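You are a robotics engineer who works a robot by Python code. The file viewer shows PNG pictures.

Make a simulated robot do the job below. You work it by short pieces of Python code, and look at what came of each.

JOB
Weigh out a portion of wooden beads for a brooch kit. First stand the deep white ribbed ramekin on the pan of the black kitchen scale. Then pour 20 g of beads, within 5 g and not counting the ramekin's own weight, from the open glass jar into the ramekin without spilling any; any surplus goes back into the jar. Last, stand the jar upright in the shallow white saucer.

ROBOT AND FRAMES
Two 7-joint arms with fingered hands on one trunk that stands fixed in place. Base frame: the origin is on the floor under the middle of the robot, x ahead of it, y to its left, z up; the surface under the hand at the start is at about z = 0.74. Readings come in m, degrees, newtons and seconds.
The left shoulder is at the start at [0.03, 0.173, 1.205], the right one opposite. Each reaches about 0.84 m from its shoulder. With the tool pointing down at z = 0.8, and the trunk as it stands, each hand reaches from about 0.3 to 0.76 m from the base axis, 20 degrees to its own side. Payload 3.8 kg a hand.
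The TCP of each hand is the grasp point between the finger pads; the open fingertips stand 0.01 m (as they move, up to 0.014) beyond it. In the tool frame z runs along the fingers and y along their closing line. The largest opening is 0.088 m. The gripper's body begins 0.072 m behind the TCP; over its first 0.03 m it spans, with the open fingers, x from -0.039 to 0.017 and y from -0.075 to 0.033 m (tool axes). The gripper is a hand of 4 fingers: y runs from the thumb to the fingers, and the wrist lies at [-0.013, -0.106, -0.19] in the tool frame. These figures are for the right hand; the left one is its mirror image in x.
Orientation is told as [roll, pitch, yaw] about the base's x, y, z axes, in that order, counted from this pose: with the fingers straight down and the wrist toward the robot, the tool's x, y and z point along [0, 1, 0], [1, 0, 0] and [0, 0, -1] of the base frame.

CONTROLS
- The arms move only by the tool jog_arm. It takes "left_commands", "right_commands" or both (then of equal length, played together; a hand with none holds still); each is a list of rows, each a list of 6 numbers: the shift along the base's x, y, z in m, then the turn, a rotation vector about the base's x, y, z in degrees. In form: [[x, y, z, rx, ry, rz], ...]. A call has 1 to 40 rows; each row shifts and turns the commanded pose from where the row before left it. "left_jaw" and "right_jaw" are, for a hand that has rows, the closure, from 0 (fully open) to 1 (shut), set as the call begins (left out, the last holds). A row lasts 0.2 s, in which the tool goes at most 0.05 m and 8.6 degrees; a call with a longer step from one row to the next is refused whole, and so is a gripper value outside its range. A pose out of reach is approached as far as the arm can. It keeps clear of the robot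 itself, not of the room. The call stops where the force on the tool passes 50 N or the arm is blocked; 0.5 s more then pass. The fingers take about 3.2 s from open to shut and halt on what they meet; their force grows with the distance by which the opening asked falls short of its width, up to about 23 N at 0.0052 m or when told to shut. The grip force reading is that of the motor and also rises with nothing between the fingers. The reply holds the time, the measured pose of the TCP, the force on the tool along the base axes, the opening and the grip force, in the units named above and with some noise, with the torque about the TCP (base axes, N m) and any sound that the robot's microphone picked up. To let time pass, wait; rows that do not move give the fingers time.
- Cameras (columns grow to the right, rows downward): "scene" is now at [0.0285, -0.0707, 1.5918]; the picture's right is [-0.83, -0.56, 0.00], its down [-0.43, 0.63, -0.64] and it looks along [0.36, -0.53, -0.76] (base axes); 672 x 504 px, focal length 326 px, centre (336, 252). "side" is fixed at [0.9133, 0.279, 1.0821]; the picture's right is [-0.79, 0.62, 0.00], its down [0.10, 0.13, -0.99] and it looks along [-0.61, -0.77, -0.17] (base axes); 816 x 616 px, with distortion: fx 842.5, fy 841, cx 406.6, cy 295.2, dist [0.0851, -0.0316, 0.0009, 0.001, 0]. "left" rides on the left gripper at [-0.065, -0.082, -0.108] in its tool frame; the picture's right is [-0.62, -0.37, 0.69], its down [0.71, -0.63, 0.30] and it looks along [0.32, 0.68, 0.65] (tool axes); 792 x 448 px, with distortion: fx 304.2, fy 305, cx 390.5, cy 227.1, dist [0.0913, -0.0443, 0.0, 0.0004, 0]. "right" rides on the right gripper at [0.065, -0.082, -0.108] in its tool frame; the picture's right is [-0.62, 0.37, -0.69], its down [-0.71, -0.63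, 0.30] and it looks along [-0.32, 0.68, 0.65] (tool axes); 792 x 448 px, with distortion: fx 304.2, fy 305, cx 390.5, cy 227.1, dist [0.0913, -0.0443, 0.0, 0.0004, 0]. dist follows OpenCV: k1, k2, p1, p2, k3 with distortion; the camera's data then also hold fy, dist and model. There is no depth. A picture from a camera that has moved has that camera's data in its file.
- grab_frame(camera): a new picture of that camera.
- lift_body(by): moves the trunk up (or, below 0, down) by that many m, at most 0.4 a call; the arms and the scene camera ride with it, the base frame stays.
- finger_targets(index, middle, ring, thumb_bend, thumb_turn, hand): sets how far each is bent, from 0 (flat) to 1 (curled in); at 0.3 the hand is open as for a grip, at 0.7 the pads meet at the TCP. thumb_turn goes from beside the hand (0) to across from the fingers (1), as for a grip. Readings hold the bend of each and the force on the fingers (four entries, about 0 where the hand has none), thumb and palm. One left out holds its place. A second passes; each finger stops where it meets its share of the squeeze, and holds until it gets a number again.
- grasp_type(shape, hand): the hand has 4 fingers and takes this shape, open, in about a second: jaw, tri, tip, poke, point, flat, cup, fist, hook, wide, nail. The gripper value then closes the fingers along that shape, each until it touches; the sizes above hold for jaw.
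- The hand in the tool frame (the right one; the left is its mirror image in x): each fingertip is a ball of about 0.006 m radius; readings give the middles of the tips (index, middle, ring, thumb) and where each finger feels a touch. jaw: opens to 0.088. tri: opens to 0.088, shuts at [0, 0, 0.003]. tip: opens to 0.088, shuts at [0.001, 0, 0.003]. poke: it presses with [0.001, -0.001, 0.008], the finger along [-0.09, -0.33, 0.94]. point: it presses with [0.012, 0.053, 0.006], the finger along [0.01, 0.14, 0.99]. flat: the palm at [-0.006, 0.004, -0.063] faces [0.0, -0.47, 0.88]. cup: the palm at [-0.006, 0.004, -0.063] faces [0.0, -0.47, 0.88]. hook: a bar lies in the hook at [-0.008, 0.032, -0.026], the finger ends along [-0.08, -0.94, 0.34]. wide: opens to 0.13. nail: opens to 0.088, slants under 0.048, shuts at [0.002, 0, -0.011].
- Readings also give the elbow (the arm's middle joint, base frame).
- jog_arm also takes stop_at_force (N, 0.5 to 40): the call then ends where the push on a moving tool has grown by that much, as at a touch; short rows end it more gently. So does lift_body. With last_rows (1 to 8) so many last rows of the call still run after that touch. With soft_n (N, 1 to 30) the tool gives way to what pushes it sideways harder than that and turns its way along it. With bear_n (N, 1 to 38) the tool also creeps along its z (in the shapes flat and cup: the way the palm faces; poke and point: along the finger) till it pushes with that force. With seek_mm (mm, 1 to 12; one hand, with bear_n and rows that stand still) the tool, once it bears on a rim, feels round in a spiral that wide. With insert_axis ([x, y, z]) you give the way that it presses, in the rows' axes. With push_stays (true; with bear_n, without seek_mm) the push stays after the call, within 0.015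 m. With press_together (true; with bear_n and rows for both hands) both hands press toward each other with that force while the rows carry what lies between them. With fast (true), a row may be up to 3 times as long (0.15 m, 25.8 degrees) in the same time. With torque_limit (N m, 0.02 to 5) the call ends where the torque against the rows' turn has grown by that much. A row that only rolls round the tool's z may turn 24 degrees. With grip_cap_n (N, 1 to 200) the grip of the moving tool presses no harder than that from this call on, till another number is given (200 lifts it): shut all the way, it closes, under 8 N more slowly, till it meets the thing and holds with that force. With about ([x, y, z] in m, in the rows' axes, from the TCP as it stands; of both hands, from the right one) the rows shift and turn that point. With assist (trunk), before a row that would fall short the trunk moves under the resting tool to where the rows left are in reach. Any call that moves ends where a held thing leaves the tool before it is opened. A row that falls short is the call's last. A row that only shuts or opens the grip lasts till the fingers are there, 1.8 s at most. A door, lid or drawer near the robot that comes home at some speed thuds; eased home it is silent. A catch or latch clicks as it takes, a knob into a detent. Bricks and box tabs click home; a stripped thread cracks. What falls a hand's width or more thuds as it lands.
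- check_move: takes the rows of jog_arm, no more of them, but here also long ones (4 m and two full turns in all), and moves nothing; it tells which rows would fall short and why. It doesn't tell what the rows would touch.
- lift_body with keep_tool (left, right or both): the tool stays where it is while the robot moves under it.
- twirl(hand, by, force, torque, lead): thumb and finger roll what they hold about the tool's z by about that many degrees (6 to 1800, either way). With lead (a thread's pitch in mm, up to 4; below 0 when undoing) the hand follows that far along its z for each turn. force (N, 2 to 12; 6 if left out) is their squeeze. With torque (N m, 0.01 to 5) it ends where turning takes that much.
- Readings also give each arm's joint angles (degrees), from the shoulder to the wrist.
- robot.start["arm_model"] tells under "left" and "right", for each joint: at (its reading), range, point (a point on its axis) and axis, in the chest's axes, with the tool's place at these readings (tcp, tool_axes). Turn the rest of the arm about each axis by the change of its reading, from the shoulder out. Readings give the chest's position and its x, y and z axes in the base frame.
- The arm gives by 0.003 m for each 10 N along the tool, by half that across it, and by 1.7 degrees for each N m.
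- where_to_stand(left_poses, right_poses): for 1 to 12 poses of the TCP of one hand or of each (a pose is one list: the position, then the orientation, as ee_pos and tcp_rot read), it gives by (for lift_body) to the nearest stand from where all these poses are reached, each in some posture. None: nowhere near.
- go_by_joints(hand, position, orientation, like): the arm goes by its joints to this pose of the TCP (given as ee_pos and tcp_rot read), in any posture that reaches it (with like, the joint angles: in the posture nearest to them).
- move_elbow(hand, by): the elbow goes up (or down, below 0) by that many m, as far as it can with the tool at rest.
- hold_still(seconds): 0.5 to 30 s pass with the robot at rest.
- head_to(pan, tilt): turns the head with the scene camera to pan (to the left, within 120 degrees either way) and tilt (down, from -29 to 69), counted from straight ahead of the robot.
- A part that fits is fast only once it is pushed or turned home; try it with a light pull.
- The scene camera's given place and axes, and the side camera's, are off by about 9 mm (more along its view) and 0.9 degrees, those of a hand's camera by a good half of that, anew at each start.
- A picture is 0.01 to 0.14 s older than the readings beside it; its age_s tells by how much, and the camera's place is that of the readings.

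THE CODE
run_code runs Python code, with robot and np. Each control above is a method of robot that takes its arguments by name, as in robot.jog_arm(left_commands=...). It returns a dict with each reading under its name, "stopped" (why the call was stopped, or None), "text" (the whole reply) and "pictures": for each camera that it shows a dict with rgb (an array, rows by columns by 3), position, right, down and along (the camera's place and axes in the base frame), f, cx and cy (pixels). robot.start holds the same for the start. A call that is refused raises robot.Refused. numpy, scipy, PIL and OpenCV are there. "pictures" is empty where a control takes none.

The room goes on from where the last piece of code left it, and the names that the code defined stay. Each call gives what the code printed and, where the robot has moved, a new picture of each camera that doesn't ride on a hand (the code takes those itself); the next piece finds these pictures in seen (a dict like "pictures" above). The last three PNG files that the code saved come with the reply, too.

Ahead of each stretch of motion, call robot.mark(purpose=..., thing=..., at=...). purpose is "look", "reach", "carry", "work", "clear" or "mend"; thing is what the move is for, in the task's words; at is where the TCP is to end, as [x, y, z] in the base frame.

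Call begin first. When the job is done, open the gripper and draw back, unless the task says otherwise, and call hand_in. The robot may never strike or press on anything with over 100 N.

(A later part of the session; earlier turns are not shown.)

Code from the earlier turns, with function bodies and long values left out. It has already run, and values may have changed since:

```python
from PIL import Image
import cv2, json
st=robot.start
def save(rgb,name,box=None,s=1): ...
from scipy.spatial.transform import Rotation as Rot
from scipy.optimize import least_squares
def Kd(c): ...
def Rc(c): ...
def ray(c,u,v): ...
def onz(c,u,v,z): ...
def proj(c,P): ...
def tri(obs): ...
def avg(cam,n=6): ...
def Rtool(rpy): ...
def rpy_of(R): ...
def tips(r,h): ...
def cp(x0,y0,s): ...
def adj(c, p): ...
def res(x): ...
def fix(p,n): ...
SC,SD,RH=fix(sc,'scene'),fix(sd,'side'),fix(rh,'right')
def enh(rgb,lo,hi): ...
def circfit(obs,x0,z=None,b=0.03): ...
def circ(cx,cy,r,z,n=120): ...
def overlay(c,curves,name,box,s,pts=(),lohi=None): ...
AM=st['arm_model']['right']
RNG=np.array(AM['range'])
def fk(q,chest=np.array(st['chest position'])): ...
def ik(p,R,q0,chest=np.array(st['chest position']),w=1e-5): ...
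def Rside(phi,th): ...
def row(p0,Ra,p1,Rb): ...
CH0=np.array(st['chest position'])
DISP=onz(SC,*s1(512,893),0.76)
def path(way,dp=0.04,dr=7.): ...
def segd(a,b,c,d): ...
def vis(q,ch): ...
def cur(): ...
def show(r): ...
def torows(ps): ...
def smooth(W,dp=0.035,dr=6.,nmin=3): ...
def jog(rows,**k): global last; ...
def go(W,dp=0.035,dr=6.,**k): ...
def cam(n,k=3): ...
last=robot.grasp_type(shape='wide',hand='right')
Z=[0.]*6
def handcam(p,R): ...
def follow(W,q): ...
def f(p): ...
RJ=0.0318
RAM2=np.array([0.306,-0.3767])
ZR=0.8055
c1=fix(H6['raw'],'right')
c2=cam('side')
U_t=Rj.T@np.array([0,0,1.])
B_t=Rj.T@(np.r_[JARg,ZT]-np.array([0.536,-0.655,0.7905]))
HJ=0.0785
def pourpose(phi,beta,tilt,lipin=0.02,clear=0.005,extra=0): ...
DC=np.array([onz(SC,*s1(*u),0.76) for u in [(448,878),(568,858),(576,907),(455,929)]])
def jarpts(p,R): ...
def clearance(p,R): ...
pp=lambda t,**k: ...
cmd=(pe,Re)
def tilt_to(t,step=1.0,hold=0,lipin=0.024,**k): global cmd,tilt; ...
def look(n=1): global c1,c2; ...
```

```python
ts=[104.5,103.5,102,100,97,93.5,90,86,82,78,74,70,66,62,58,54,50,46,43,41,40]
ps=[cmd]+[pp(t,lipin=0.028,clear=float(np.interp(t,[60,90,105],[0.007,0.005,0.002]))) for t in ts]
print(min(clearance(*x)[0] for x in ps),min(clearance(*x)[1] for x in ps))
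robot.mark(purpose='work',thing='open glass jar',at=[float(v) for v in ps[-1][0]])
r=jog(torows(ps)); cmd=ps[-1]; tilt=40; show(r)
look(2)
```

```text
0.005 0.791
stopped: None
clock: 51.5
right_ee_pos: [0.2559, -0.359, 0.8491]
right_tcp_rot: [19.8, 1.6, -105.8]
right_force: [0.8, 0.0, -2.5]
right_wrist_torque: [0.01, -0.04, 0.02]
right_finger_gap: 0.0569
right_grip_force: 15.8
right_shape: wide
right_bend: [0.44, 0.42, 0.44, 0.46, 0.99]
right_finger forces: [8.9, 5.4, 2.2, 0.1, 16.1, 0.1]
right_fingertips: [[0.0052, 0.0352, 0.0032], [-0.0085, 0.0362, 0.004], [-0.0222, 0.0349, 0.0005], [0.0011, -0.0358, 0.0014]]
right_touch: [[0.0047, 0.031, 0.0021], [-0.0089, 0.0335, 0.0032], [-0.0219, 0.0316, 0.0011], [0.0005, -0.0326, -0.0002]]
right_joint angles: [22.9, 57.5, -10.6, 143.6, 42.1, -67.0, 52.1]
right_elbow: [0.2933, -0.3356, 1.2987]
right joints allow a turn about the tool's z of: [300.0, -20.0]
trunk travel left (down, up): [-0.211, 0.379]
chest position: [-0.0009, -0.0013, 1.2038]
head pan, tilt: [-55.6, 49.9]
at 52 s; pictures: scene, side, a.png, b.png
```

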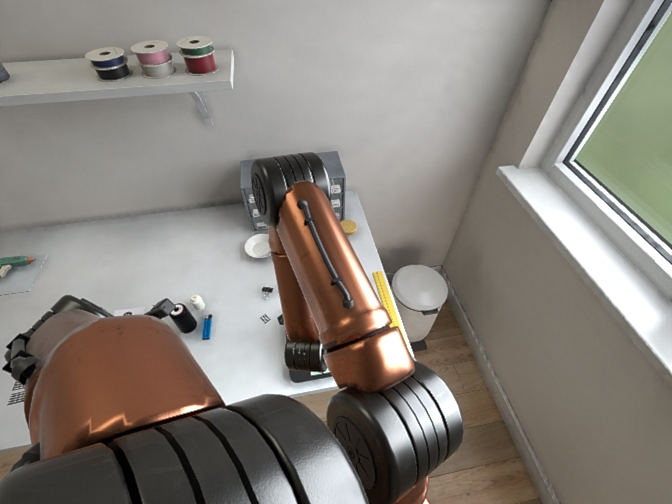

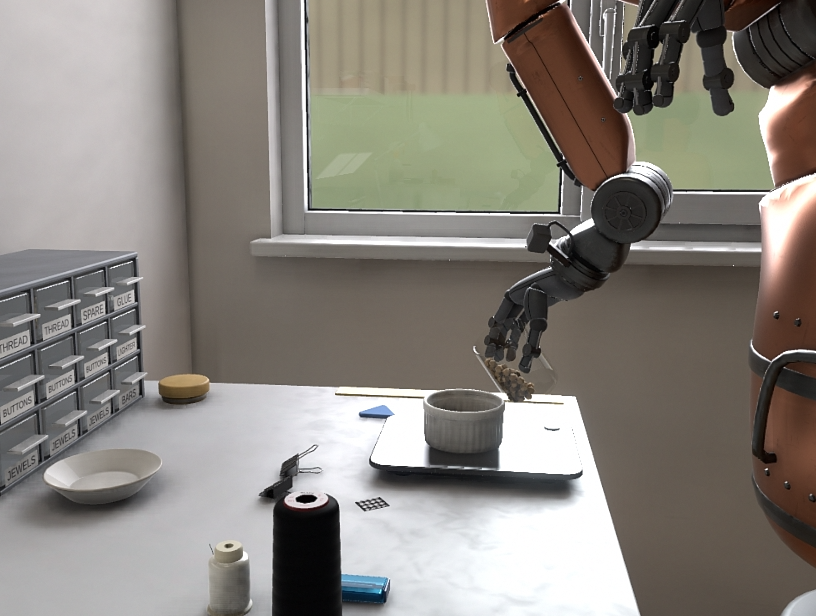

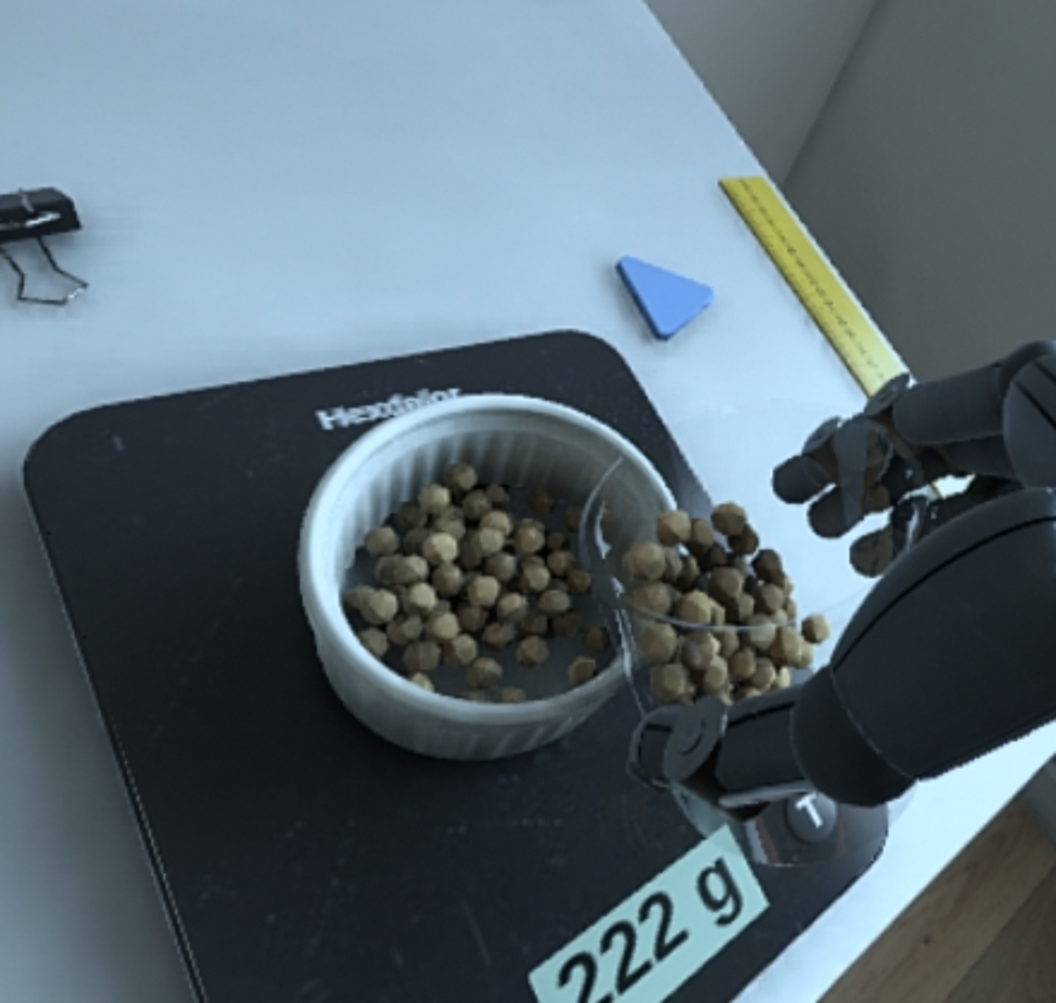

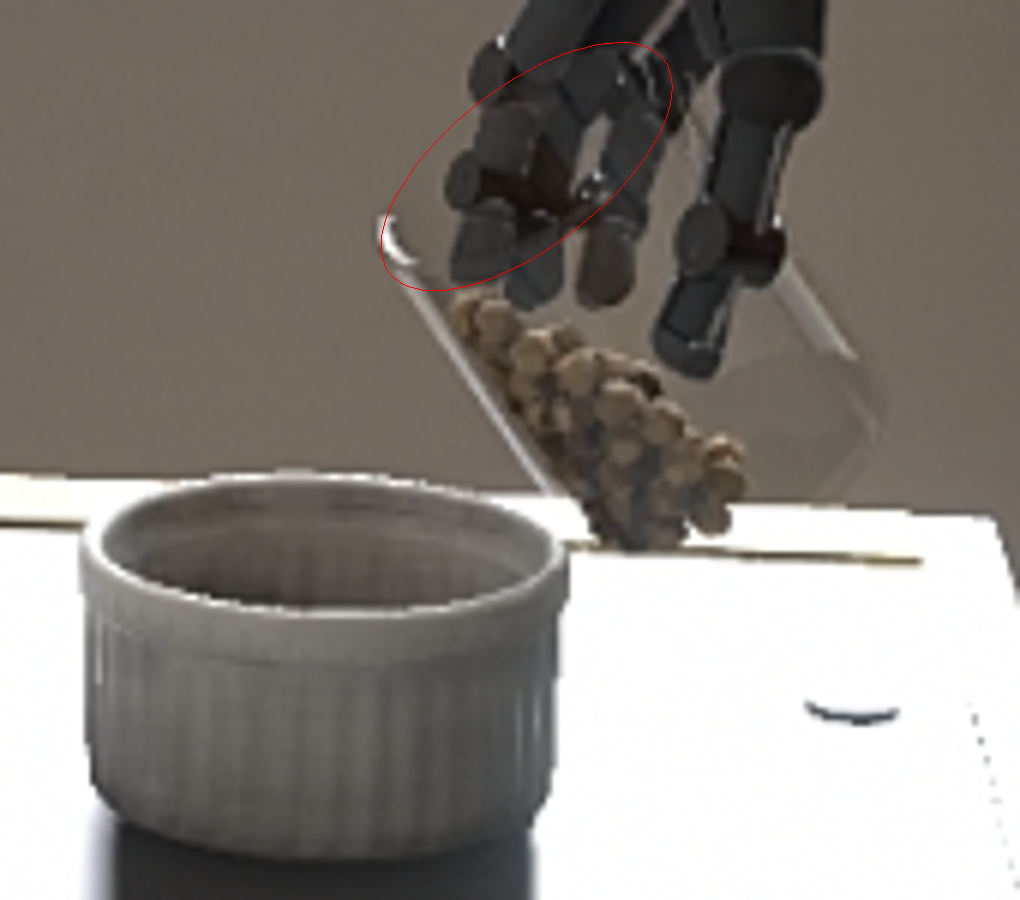

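```python
def topview(c,ctr,z,half=0.055,n=880):
    g=np.linspace(-half,half,n); X,Y=np.meshgrid(g,-g)
    P=np.c_[ctr[0]+X.ravel(),ctr[1]+Y.ravel(),np.full(X.size,z)]
    K,d=Kd(c);Q=(P-c['position'])@Rc(c).T;xn=Q[:,0]/Q[:,2];yn=Q[:,1]/Q[:,2];r2_=xn**2+yn**2;k=1+d[0]*r2_+d[1]*r2_**2
    u=(xn*k+2*d[2]*xn*yn+d[3]*(r2_+2*xn**2))*K[0,0]+K[0,2]-.5;v=(yn*k+d[2]*(r2_+2*yn**2)+2*d[3]*xn*yn)*K[1,1]+K[1,2]-.5
    im=cv2.remap(np.asarray(c['rgb']).astype(np.uint8),u.reshape(n,n).astype(np.float32),v.reshape(n,n).astype(np.float32),cv2.INTER_CUBIC)
    for t in np.arange(-0.05,0.051,0.01):
        k=int((t+half)/2/half*n)
        for s in np.arange(-0.05,0.051,0.01): cv2.circle(im,(k,int((s+half)/2/half*n)),4 if abs(t)+abs(s)<1e-6 else 2,(255,0,0),-1)
    return im
H7=dict(raw=avg('right',4),r=last)
Image.fromarray(topview(fix(H7['raw'],'right'),RAM2,0.776)).save('a.png')
AL=st['arm_model']['left']
def fkg(M,q,chest=CH0):
    R=np.eye(3); t=np.zeros(3); pts=[]
    for i in range(7):
        P=np.array(M['point'][i]);a=np.array(M['axis'][i]);a/=np.linalg.norm(a)
        pts.append(R@P+t)
        Ri=cv2.Rodrigues(a*np.radians(q[i]-M['at'][i]))[0]
        t=t+R@(P-Ri@P); R=R@Ri
    return R@np.array(M['tcp'])+t+chest, R@np.array(M['tool_axes']).T, np.array(pts)+chest
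def ikg(M,p,R,q0,w=1e-5):
    def f(q):
        pp_,RR,_=fkg(M,q); return np.r_[pp_-p,0.2*Rot.from_matrix(RR@R.T).as_rotvec(),w*(q-q0)]
    s=least_squares(f,np.clip(q0,RNG[:,0]+1.1,RNG[:,1]-1.1),bounds=(RNG[:,0]+1,RNG[:,1]-1)); return s.x,np.linalg.norm(s.fun[:6])
def folg(M,W,q):
    for p,R in path(W,.08,15)[1:]: q,e=ikg(M,p,R,q)
    return q,e
def caps(M,q,sg):
    p,R,pts=fkg(M,q)
    return [(pts[0],pts[1],.07),(pts[1],pts[3],.048),(pts[3],pts[4],.055),(pts[4],pts[5],.042),(pts[5],pts[6],.042),(pts[6],p+R@[-.01*sg,0,-.075],.032),(p+R@[.065*sg,-.082,-.108],p+R@[.07*sg,-.09,-.12],.022)]
def curL(): return np.array(last['left_ee_pos']),Rtool(last['left_tcp_rot'])
ql0=np.array(last['left_joint angles']);qr0=np.array(last['right_joint angles'])
QL={}
for yaw in(-45,-65,-90,-110):
    RL=Rtool([0,0,yaw]); q1,e1=folg(AL,[curL(),(np.r_[RAM2,0.86],RL),(np.r_[RAM2,0.776],RL)],ql0)
    q2,e2=ikg(AL,np.r_[RAM2+[-0.055,-0.045],0.87],RL,q1); QL[yaw]=(q1,q2)
    for q,e in((q1,e1),(q2,e2)): print(yaw,np.round(q),round(e,4),fkg(AL,q)[2][3],np.round([segd(a,b,SC['position'],DISP)-r for a,b,r in caps(AL,q,-1)],2))
for phi,psi in[(30,30),(45,45),(60,45),(75,45),(75,30),(90,45),(60,60),(80,70)]:
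    W=[cur(),pourpose(phi,psi-phi,20,lipin=0.005,clear=0.002)]
    q,e=folg(AM,W,qr0); uv=proj(handcam(*W[1]),DC)
    print(phi,psi,np.round(q),round(e,4),W[1][0],clearance(*W[1]),np.round(uv.min(0)),np.round(uv.max(0)),[round(min(segd(a,b,c,d)-r-s for ql in QL[y] for a,b,r in caps(AL,ql,-1)[1:] for c,d,s in caps(AM,q,1)),3) for y in QL])
```

```text
-45 [-75. 106. -24.  64.  50.  -2. -16.] 0.0 [ 0.1186 -0.139   1.1925] [ 0.28 -0.   -0.04 -0.03  0.02  0.05  0.07]
-45 [-93.  99. -36.  68.  52.  12.  -1.] 0.0 [ 0.0353 -0.15    1.2389] [0.28 0.03 0.01 0.03 0.07 0.1  0.14]
-65 [-56. 101.  -3.  64.  20.  -6. -30.] 0.0 [ 0.2017 -0.102   1.1997] [0.28 0.06 0.04 0.05 0.05 0.07 0.03]
-65 [-73.  91. -11.  71.  28.   1. -21.] 0.0 [ 0.1304 -0.128   1.2724] [ 0.28 -0.01 -0.03  0.01  0.06  0.1   0.11]
-90 [-41. 105.  15.  56.  -2.   9. -52.] 0.0 [ 0.2537 -0.0583  1.167 ] [0.28 0.13 0.11 0.09 0.08 0.09 0.02]
-90 [-54.  92.  10.  65.   4.   9. -41.] 0.0 [ 0.2115 -0.0914  1.2516] [0.28 0.08 0.06 0.07 0.09 0.11 0.06]
-110 [-37. 112.  24.  40.  -7.  31. -73.] 0.0 [ 0.2509 -0.0511  1.1274] [0.28 0.14 0.12 0.12 0.1  0.1  0.04]
-110 [-46.  98.  22.  54.  -5.  26. -61.] 0.0 [ 0.2364 -0.0766  1.213 ] [0.28 0.1  0.09 0.1  0.12 0.13 0.05]
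30 30 [ 43.  71. -37. 129. -36. -92.  55.] 0.0 [ 0.2441 -0.4124  0.8163] (np.float64(0.0012), np.float64(0.76)) [ 83. 448.] [264. 558.] [np.float64(-0.099), np.float64(-0.022), np.float64(-0.017), np.float64(0.008)]
45 45 [ 45.  67. -40. 120. -53. -85.  54.] 0.0 [ 0.2555 -0.4272  0.8163] (np.float64(0.0012), np.float64(0.76)) [ 40. 412.] [203. 557.] [np.float64(-0.097), np.float64(-0.018), np.float64(0.005), np.float64(0.032)]
60 45 [ 47.  64. -39. 111. -71. -75.  59.] 0.0 [ 0.2545 -0.4265  0.8163] (np.float64(0.0012), np.float64(0.76)) [ 84. 339.] [206. 472.] [np.float64(-0.097), np.float64(-0.013), np.float64(0.025), np.float64(0.025)]
75 45 [ 48.  63. -38. 102. -89. -71.  67.] 0.0 [ 0.2534 -0.426   0.8165] (np.float64(0.0012), np.float64(0.76)) [139. 285.] [221. 398.] [np.float64(-0.097), np.float64(-0.013), np.float64(0.019), np.float64(0.018)]
75 30 [ 49.  63. -37. 104. -92. -69.  70.] 0.0 [ 0.2414 -0.4102  0.8167] (np.float64(0.0012), np.float64(0.76)) [190. 274.] [269. 376.] [np.float64(-0.097), np.float64(-0.011), np.float64(0.023), np.float64(0.023)]
90 45 [  47.   65.  -37.   91. -105.  -71.   76.] 0.0 [ 0.2523 -0.4258  0.8167] (np.float64(0.0012), np.float64(0.76)) [192. 245.] [244. 340.] [np.float64(-0.097), np.float64(-0.014), np.float64(0.016), np.float64(0.013)]
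60 60 [ 46.  66. -40. 109. -68. -79.  57.] 0.0 [ 0.2703 -0.4386  0.8163] (np.float64(0.0012), np.float64(0.76)) [ 21. 370.] [148. 525.] [np.float64(-0.097), np.float64(-0.016), np.float64(0.018), np.float64(0.018)]
80 70 [ 46.  66. -39.  95. -89. -75.  65.] 0.0 [ 0.2808 -0.4436  0.8163] (np.float64(0.0012), np.float64(0.76)) [ 67. 298.] [137. 429.] [np.float64(-0.097), np.float64(-0.016), np.float64(0.01), np.float64(0.008)]
at 52 s; pictures: a.png
```

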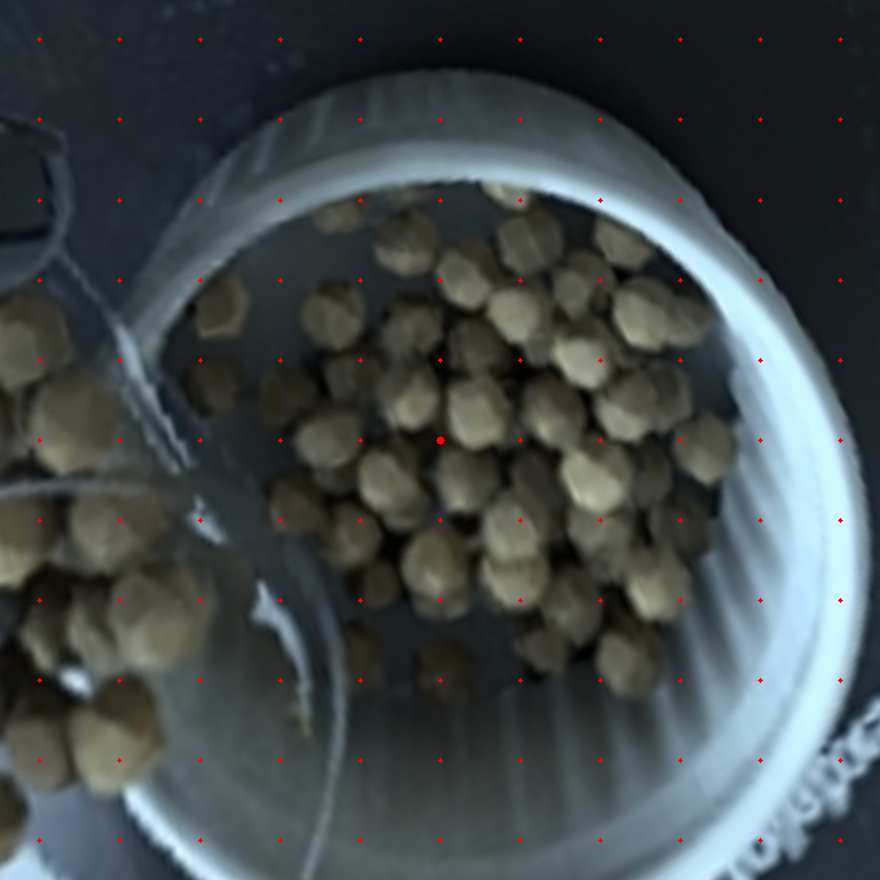

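```python
def holdpose(phi,psi,t,lipr=0.041,zlow=0.769):
    d=np.array([np.cos(np.radians(psi)),np.sin(np.radians(psi)),0]); T=Rot.from_rotvec(np.cross([0,0,1],d)*np.radians(t)).as_matrix(); Ru=Rside(phi,30)
    lip_t=B_t+U_t*HJ+Ru.T@d*RJ; R=T@Ru
    return np.r_[RAM2,zlow+HJ*np.cos(np.radians(t))]-d*lipr-R@lip_t,R
for phi,psi in[(50,35),(60,40),(65,45),(75,50)]:
  hp=holdpose(phi,psi,16); q,e=folg(AM,[cur(),hp],qr0); M=hp[0]+hp[1]@(B_t+U_t*HJ); uv=proj(handcam(*hp),DC)
  print(phi,psi,np.round(q),hp[0],M,clearance(*hp),np.round(uv.min(0)),np.round(uv.max(0)),proj(handcam(*hp),np.r_[RAM2,.79]))
  for yaw in(-80,-90,-100):
    RL=Rtool([0,0,yaw]);q1,e1=ikg(AL,np.r_[RAM2,0.776],RL,QL[-90][0]);q2,e2=ikg(AL,M+[0,0,.025]-0.003*RL[:,0],RL,q1)
    L=sorted((round(segd(a,b,c,d)-r-s,3),k,i,j) for k,ql in enumerate((q1,q2)) for i,(a,b,r) in enumerate(caps(AL,ql,-1)) for j,(c,d,s) in enumerate(caps(AM,q,1)) if i>0)
    print('   ',yaw,round(e1,4),round(e2,4),[(float(a),b,c,d) for a,b,c,d in L[:4]])
```

```text
50 35 [ 48.  66. -39. 117. -64. -83.  59.] [ 0.2437 -0.4189  0.8241] [ 0.2474 -0.4177  0.8532] (np.float64(0.0067), np.float64(0.769)) [113. 371.] [244. 489.] [[291.6739 250.488 ]]
    -80 0.0 0.0 [(0.005, 1, 6, 6), (0.031, 1, 5, 6), (0.04, 1, 2, 1), (0.041, 1, 4, 6)]
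    -90 0.0 0.0 [(0.02, 1, 6, 6), (0.033, 1, 5, 6), (0.043, 1, 5, 5), (0.05, 1, 4, 6)]
    -100 0.0 0.0 [(0.035, 1, 5, 6), (0.035, 1, 6, 6), (0.042, 1, 5, 5), (0.057, 1, 4, 6)]
60 40 [ 49.  64. -39. 111. -75. -79.  62.] [ 0.2472 -0.4239  0.8241] [ 0.2512 -0.4227  0.8532] (np.float64(0.0067), np.float64(0.769)) [122. 340.] [231. 459.] [[300.7456 243.5842]]
    -80 0.0 0.0 [(0.021, 1, 6, 6), (0.032, 1, 5, 6), (0.04, 1, 2, 1), (0.043, 1, 5, 5)]
    -90 0.0 0.0 [(0.033, 1, 5, 6), (0.035, 1, 6, 6), (0.042, 1, 5, 5), (0.056, 1, 4, 6)]
    -100 0.0 0.0 [(0.033, 1, 5, 6), (0.042, 1, 5, 5), (0.05, 1, 6, 6), (0.058, 1, 5, 4)]
65 45 [ 49.  64. -39. 106. -79. -78.  63.] [ 0.2516 -0.4289  0.8241] [ 0.2554 -0.4273  0.8532] (np.float64(0.0067), np.float64(0.769)) [119. 329.] [218. 449.] [[300.7456 243.5842]]
    -80 0.0 0.0 [(0.028, 1, 6, 6), (0.032, 1, 5, 6), (0.04, 1, 2, 1), (0.043, 1, 5, 5)]
    -90 0.0 0.0 [(0.033, 1, 5, 6), (0.042, 1, 5, 5), (0.043, 1, 6, 6), (0.059, 1, 5, 4)]
    -100 0.0 0.0 [(0.033, 1, 5, 6), (0.041, 1, 5, 5), (0.056, 1, 6, 6), (0.058, 1, 5, 4)]
75 50 [ 49.  64. -38.  99. -90. -76.  68.] [ 0.256  -0.4333  0.8242] [ 0.26   -0.4315  0.8532] (np.float64(0.0067), np.float64(0.769)) [137. 301.] [213. 413.] [[309.9779 237.2762]]
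    -80 0.0 0.0 [(0.031, 1, 5, 6), (0.04, 1, 2, 1), (0.043, 1, 5, 5), (0.043, 1, 6, 6)]
    -90 0.0 0.0 [(0.031, 1, 5, 6), (0.042, 1, 5, 5), (0.057, 1, 6, 6), (0.058, 1, 5, 4)]
    -100 0.0 0.0 [(0.031, 1, 5, 6), (0.041, 1, 5, 5), (0.057, 1, 5, 4), (0.069, 1, 6, 6)]
at 52 s; pictures: none, as the robot has not moved
```

```python
N=22
def ease(s): s=np.clip(s,0,1); return s*s*(3-2*s)
hp=holdpose(65,45,16,lipr=0.0405)
psR=[cmd]
for i in range(1,N+1):
    s=ease(i/20); t=40+(16-40)*s; zl=0.791+(0.769-0.791)*s**2
    lr=0.0452+(0.0062+0.012*s*(1-s))/np.cos(np.radians(t))-(zl+HJ*np.cos(np.radians(t))-ZR)*np.tan(np.radians(t))
    psR.append(holdpose(-15+80*s,-18+63*s,t,lr,zl))
RL=Rtool([0,0,-90]); pL0=np.r_[RAM2+[-0.008,0.008],0.845]
pl,Rl=curL()
psL=smooth([(pl,Rl),(np.array([0.37,-0.27,1.0]),Rtool([0,0,-65])),(pL0+[0.005,0.008,0.05],Rtool([0,0,-88])),(pL0,RL)],0.03,6)
print(len(psL)); psL=[psL[0]]*(N+1-len(psL))+psL
ql,qr=ql0,qr0; out=[]
for a,b in zip(psL[2::2],psR[2::2]):
    ql,_=ikg(AL,*a,ql);qr,_=ikg(AM,*b,qr)
    out.append((min(segd(a_,b_,c,d)-r-s for a_,b_,r in caps(AL,ql,-1)[1:] for c,d,s in caps(AM,qr,1)),*clearance(*b)))
out=np.array(out);print(out.T)
chk=robot.check_move(left_commands=torows(psL+[(pL0-[0,0,0.07],RL),(pL0+[0,0,0.03],RL),(np.array([0.252,-0.427,0.875]),RL)]),right_commands=torows(psR)+[Z]*3)['text'];print(chk)
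if chk.startswith('every row') and out[:,0].min()>0.02 and out[:,1].min()>0.004:
    robot.mark(purpose='mend',thing='surplus wooden beads back into the jar',at=[float(v) for v in pL0])
    last=robot.jog_arm(left_commands=torows(psL),right_commands=torows(psR),left_jaw=0.73); print(last['text']); cmd=psR[-1]; cmdL=psL[-1]
    def look2(n=2):
        global c1,c2,c4
        c1,c2,c4=cam('right',n),cam('side',n),cam('left',n); J=jarpts(*cur()); T=tips(last,'left')
        cs=[J[-1],circ(*RAM2,.0452,ZR)]
        overlay(c4,cs,'a.png',(250,120,650,448),3.2,T);overlay(c2,cs,'b.png',(390,280,590,470),5.5,T);overlay(c1,cs,'c.png',(90,90,470,448),2.8,T)
    look2()
```

```text
21
[[0.1339 0.1361 0.1343 0.1294 0.1268 0.1257 0.1269 0.1231 0.118  0.0934 0.0844]
 [0.0065 0.0073 0.0083 0.009  0.0093 0.0089 0.0083 0.0074 0.0066 0.0063 0.0063]
 [0.791  0.791  0.79   0.788  0.786  0.782  0.777  0.773  0.77   0.769  0.769 ]]
every row is in reach
left fingertips at the last pose, as now bent (base frame): [[0.245, -0.475, 0.873], [0.259, -0.476, 0.872], [0.273, -0.476, 0.875], [0.25, -0.376, 0.874]]
right fingertips at the last pose, as now bent (base frame): [[0.285, -0.438, 0.822], [0.281, -0.446, 0.812], [0.274, -0.457, 0.805], [0.22, -0.41, 0.827]]
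clock: 56.6
left_ee_pos: [0.2967, -0.3686, 0.8447]
left_tcp_rot: [0.3, 0.0, -89.9]
left_force: [0.4, 0.3, 0.7]
left_wrist_torque: [-0.01, 0.02, 0.01]
left_finger_gap: 0.0226
left_grip_force: 0.0
left_shape: jaw
left_bend: [0.59, 0.6, 0.59, 0.6, 1.0]
left_finger forces: [0.0, 0.0, 0.0, 0.0, 0.1, 0.0]
left_fingertips: [[-0.0056, 0.018, 0.004], [0.0088, 0.0175, 0.0033], [0.0223, 0.0177, -0.0001], [-0.0004, -0.0179, 0.0031]]
left_joint angles: [-44.4, 91.1, 10.6, 71.6, 15.3, 5.6, -62.0]
left_elbow: [0.2552, -0.0559, 1.2457]
right_ee_pos: [0.2544, -0.4271, 0.8227]
right_tcp_rot: [43.8, 5.9, -28.4]
right_force: [0.0, 0.0, -2.6]
right_wrist_torque: [0.01, -0.02, 0.03]
right_finger_gap: 0.0583
right_grip_force: 16.1
right_shape: wide
right_bend: [0.44, 0.42, 0.44, 0.45, 0.98]
right_finger forces: [8.6, 5.5, 1.8, 0.0, 15.1, 0.0]
right_fingertips: [[0.0048, 0.0352, 0.0038], [-0.0085, 0.0362, 0.004], [-0.0222, 0.0349, 0.0005], [0.0017, -0.0361, 0.0036]]
right_touch: [[0.0054, 0.032, 0.0013], [-0.0097, 0.0335, 0.003], [-0.0232, 0.0299, 0.0016], [0.0008, -0.0326, -0.0006]]
right_joint angles: [45.5, 65.9, -42.8, 108.8, -74.2, -79.9, 63.6]
right_elbow: [0.2266, -0.4321, 1.2267]
left joints allow a turn about the tool's z of: [50.0, -40.0]
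right joints allow a turn about the tool's z of: [80.0, -300.0]
trunk travel left (down, up): [-0.211, 0.379]
chest position: [0.0002, -0.0016, 1.2051]
chest axes: [[1.0, 0.0, -0.0003], [0.0, 1.0, 0.0003], [0.0003, -0.0003, 1.0]]
head pan, tilt: [-55.6, 49.9]
at 57 s; pictures: scene, side, a.png, b.png, c.png
```

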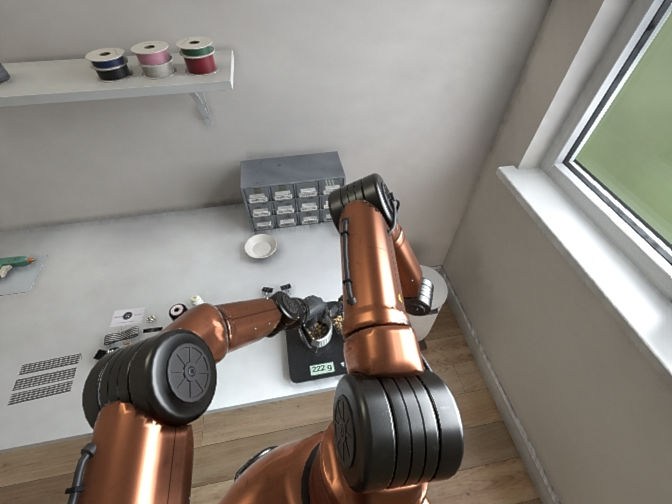

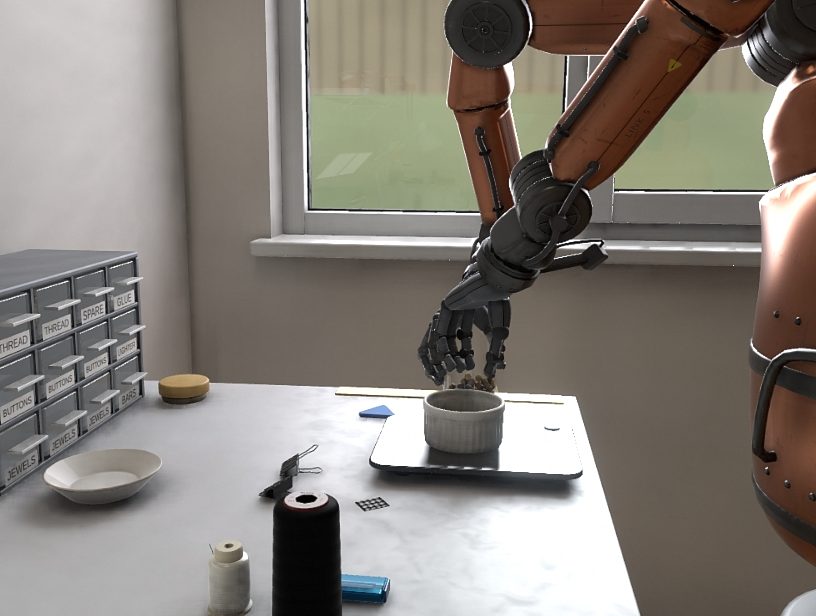

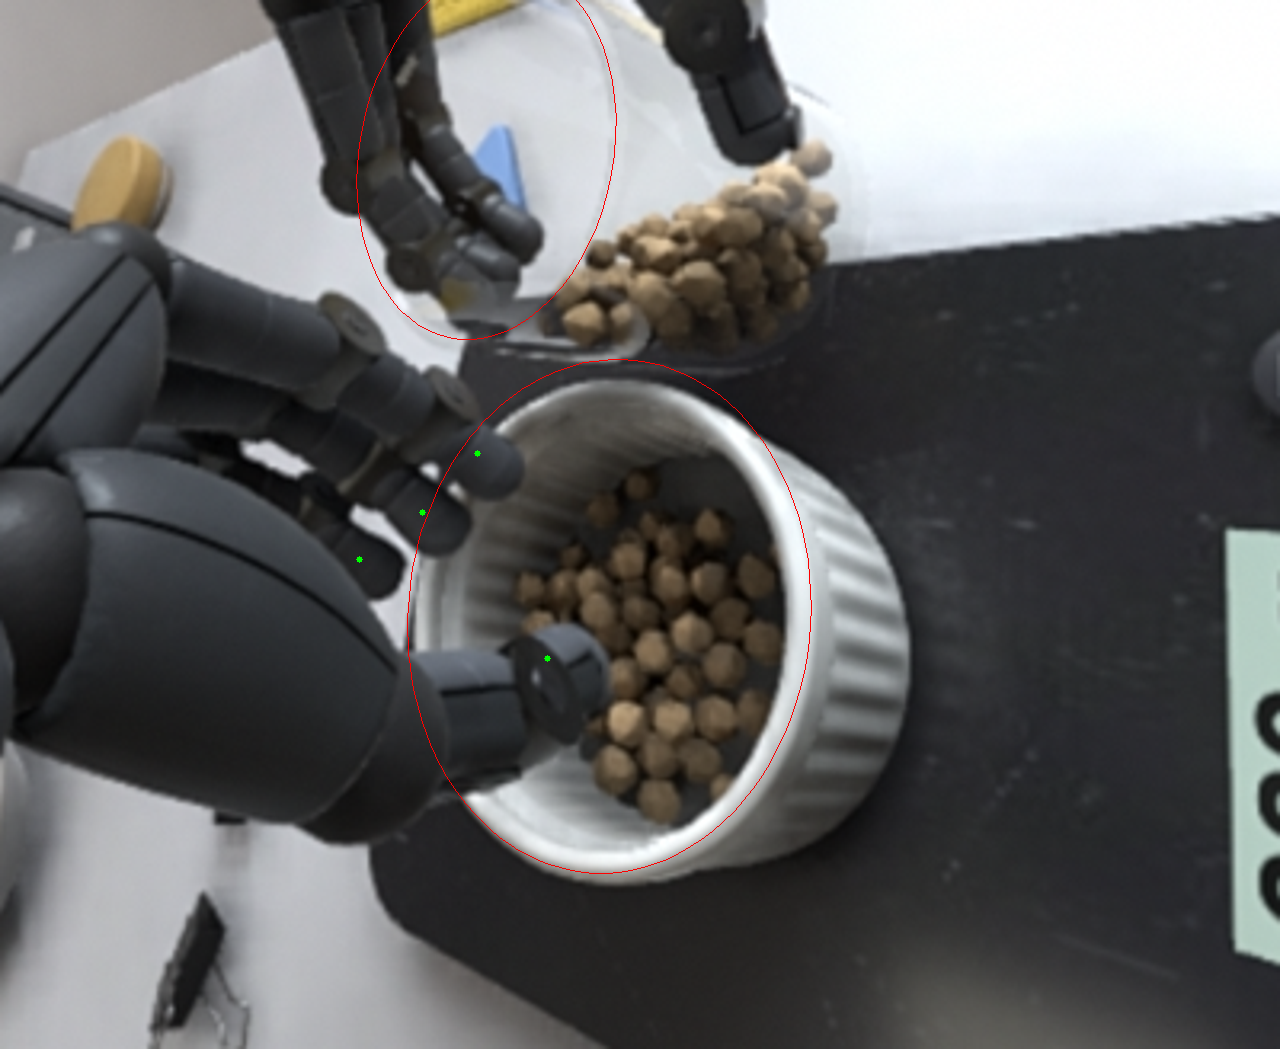

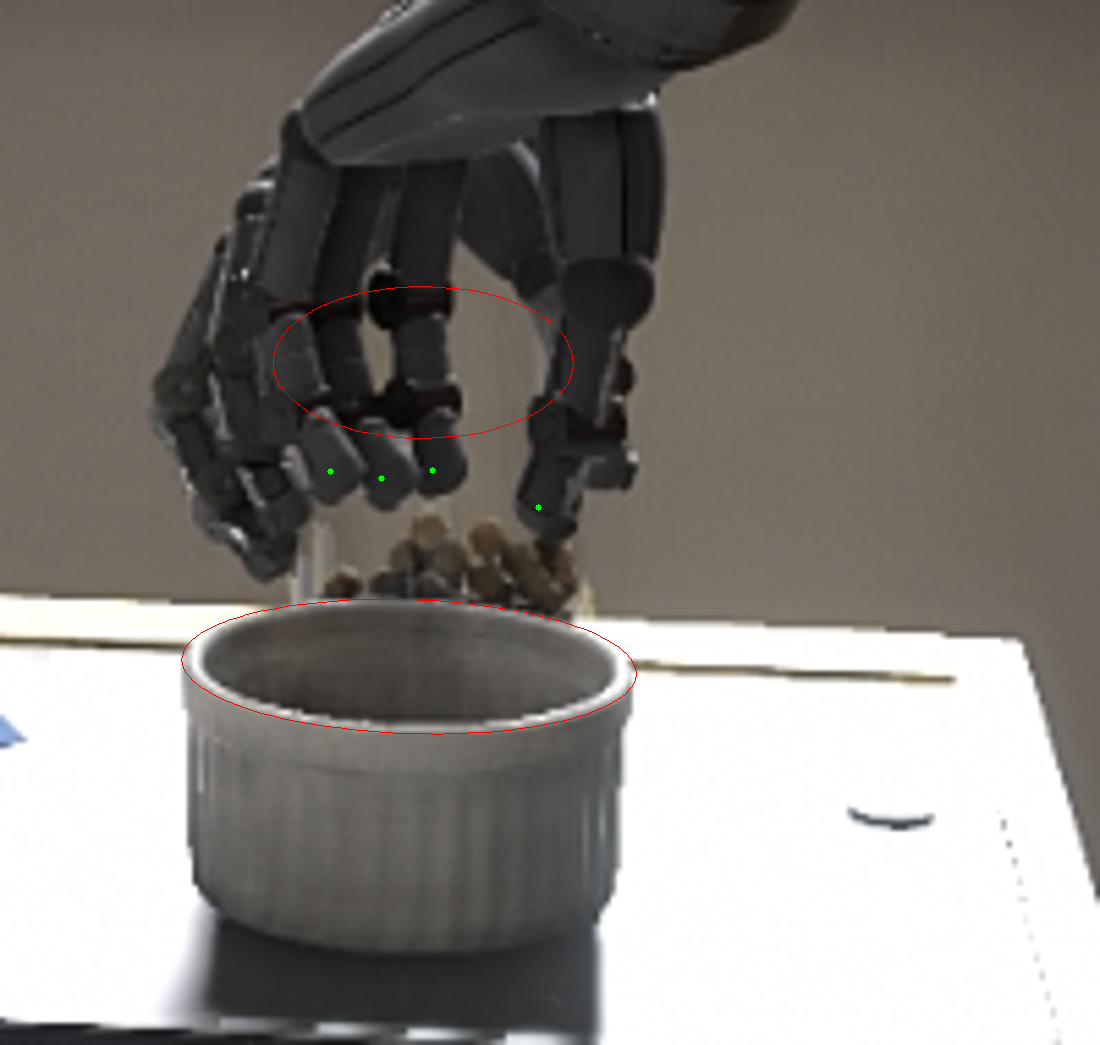

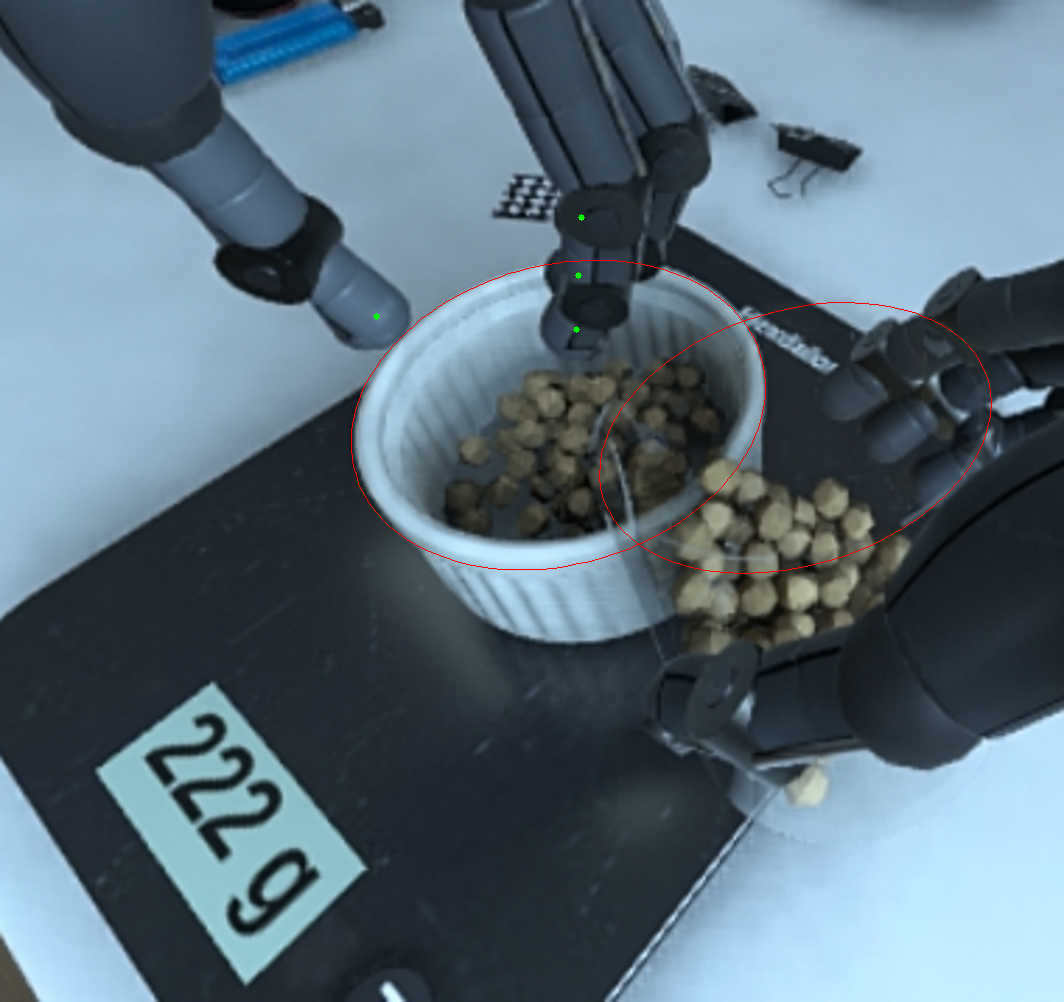

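```python
def jogL(rows,**k):
    global last
    last=robot.jog_arm(left_commands=rows,**k); return last
def showL(r):
    print('stopped:',r['stopped'],r['clock'])
    print('\n'.join(l for l in r['text'].split('\n') if l.startswith(('left_ee','left_force','left_mean','left_finger','left_grip','left_bend','left_touch','right_force')) or 'sound' in l or 'heard' in l))
def goL(W,dp=0.02,dr=5,**k):
    global cmdL
    r=jogL(torows(smooth([cmdL]+W,dp,dr)),**k); cmdL=W[-1] if not r['stopped'] else (curL()[0],W[-1][1]); return r
RAM3=np.array([0.308,-0.3755])
r=goL([(np.array([0.3025,-0.3755,0.815]),RL),(np.array([0.3025,-0.3755,0.802]),RL)],0.015); showL(r)
r=jogL([[0,0,-0.003,0,0,0]]*7,stop_at_force=3); showL(r)
cmdL=(curL()[0],RL) if r['stopped'] else (cmdL[0]-[0,0,0.021],RL)
look2()
```

```text
stopped: None 58.5
left_ee_pos: [0.3012, -0.376, 0.8028]
left_force: [-0.2, 0.3, -0.6]
left_finger_gap: 0.0226
left_grip_force: 0.0
left_bend: [0.59, 0.6, 0.59, 0.6, 1.0]
left_finger forces: [0.1, 0.0, 0.0, 0.0, 0.0, 0.0]
left_fingertips: [[-0.0056, 0.018, 0.004], [0.0088, 0.0175, 0.0033], [0.0223, 0.0177, -0.0001], [-0.0004, -0.0179, 0.0031]]
right_force: [0.3, 0.8, -2.4]
stopped: stopped in row 7 (left hand): the force on the tool changed by as much as was asked; the commanded pose now lies on the row's line, as far along as the tool got 60.8
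left_ee_pos: [0.3015, -0.3753, 0.7835]
left_force: [0.0, 0.6, 0.2]
left_finger_gap: 0.0224
left_grip_force: 0.1
left_bend: [0.59, 0.6, 0.59, 0.6, 1.0]
left_finger forces: [0.0, 1.1, 0.3, 0.0, 0.8, 0.0]
left_fingertips: [[-0.0056, 0.018, 0.004], [0.0088, 0.0175, 0.0033], [0.0223, 0.0177, -0.0001], [0.0002, -0.0182, 0.0021]]
left_touch: [-, [0.0091, 0.0442, -0.0197], -, [-0.0036, -0.0343, -0.0204]]
right_force: [-1.0, -1.1, -2.2]
at 65 s; pictures: scene, side, a.png, b.png, c.png
```

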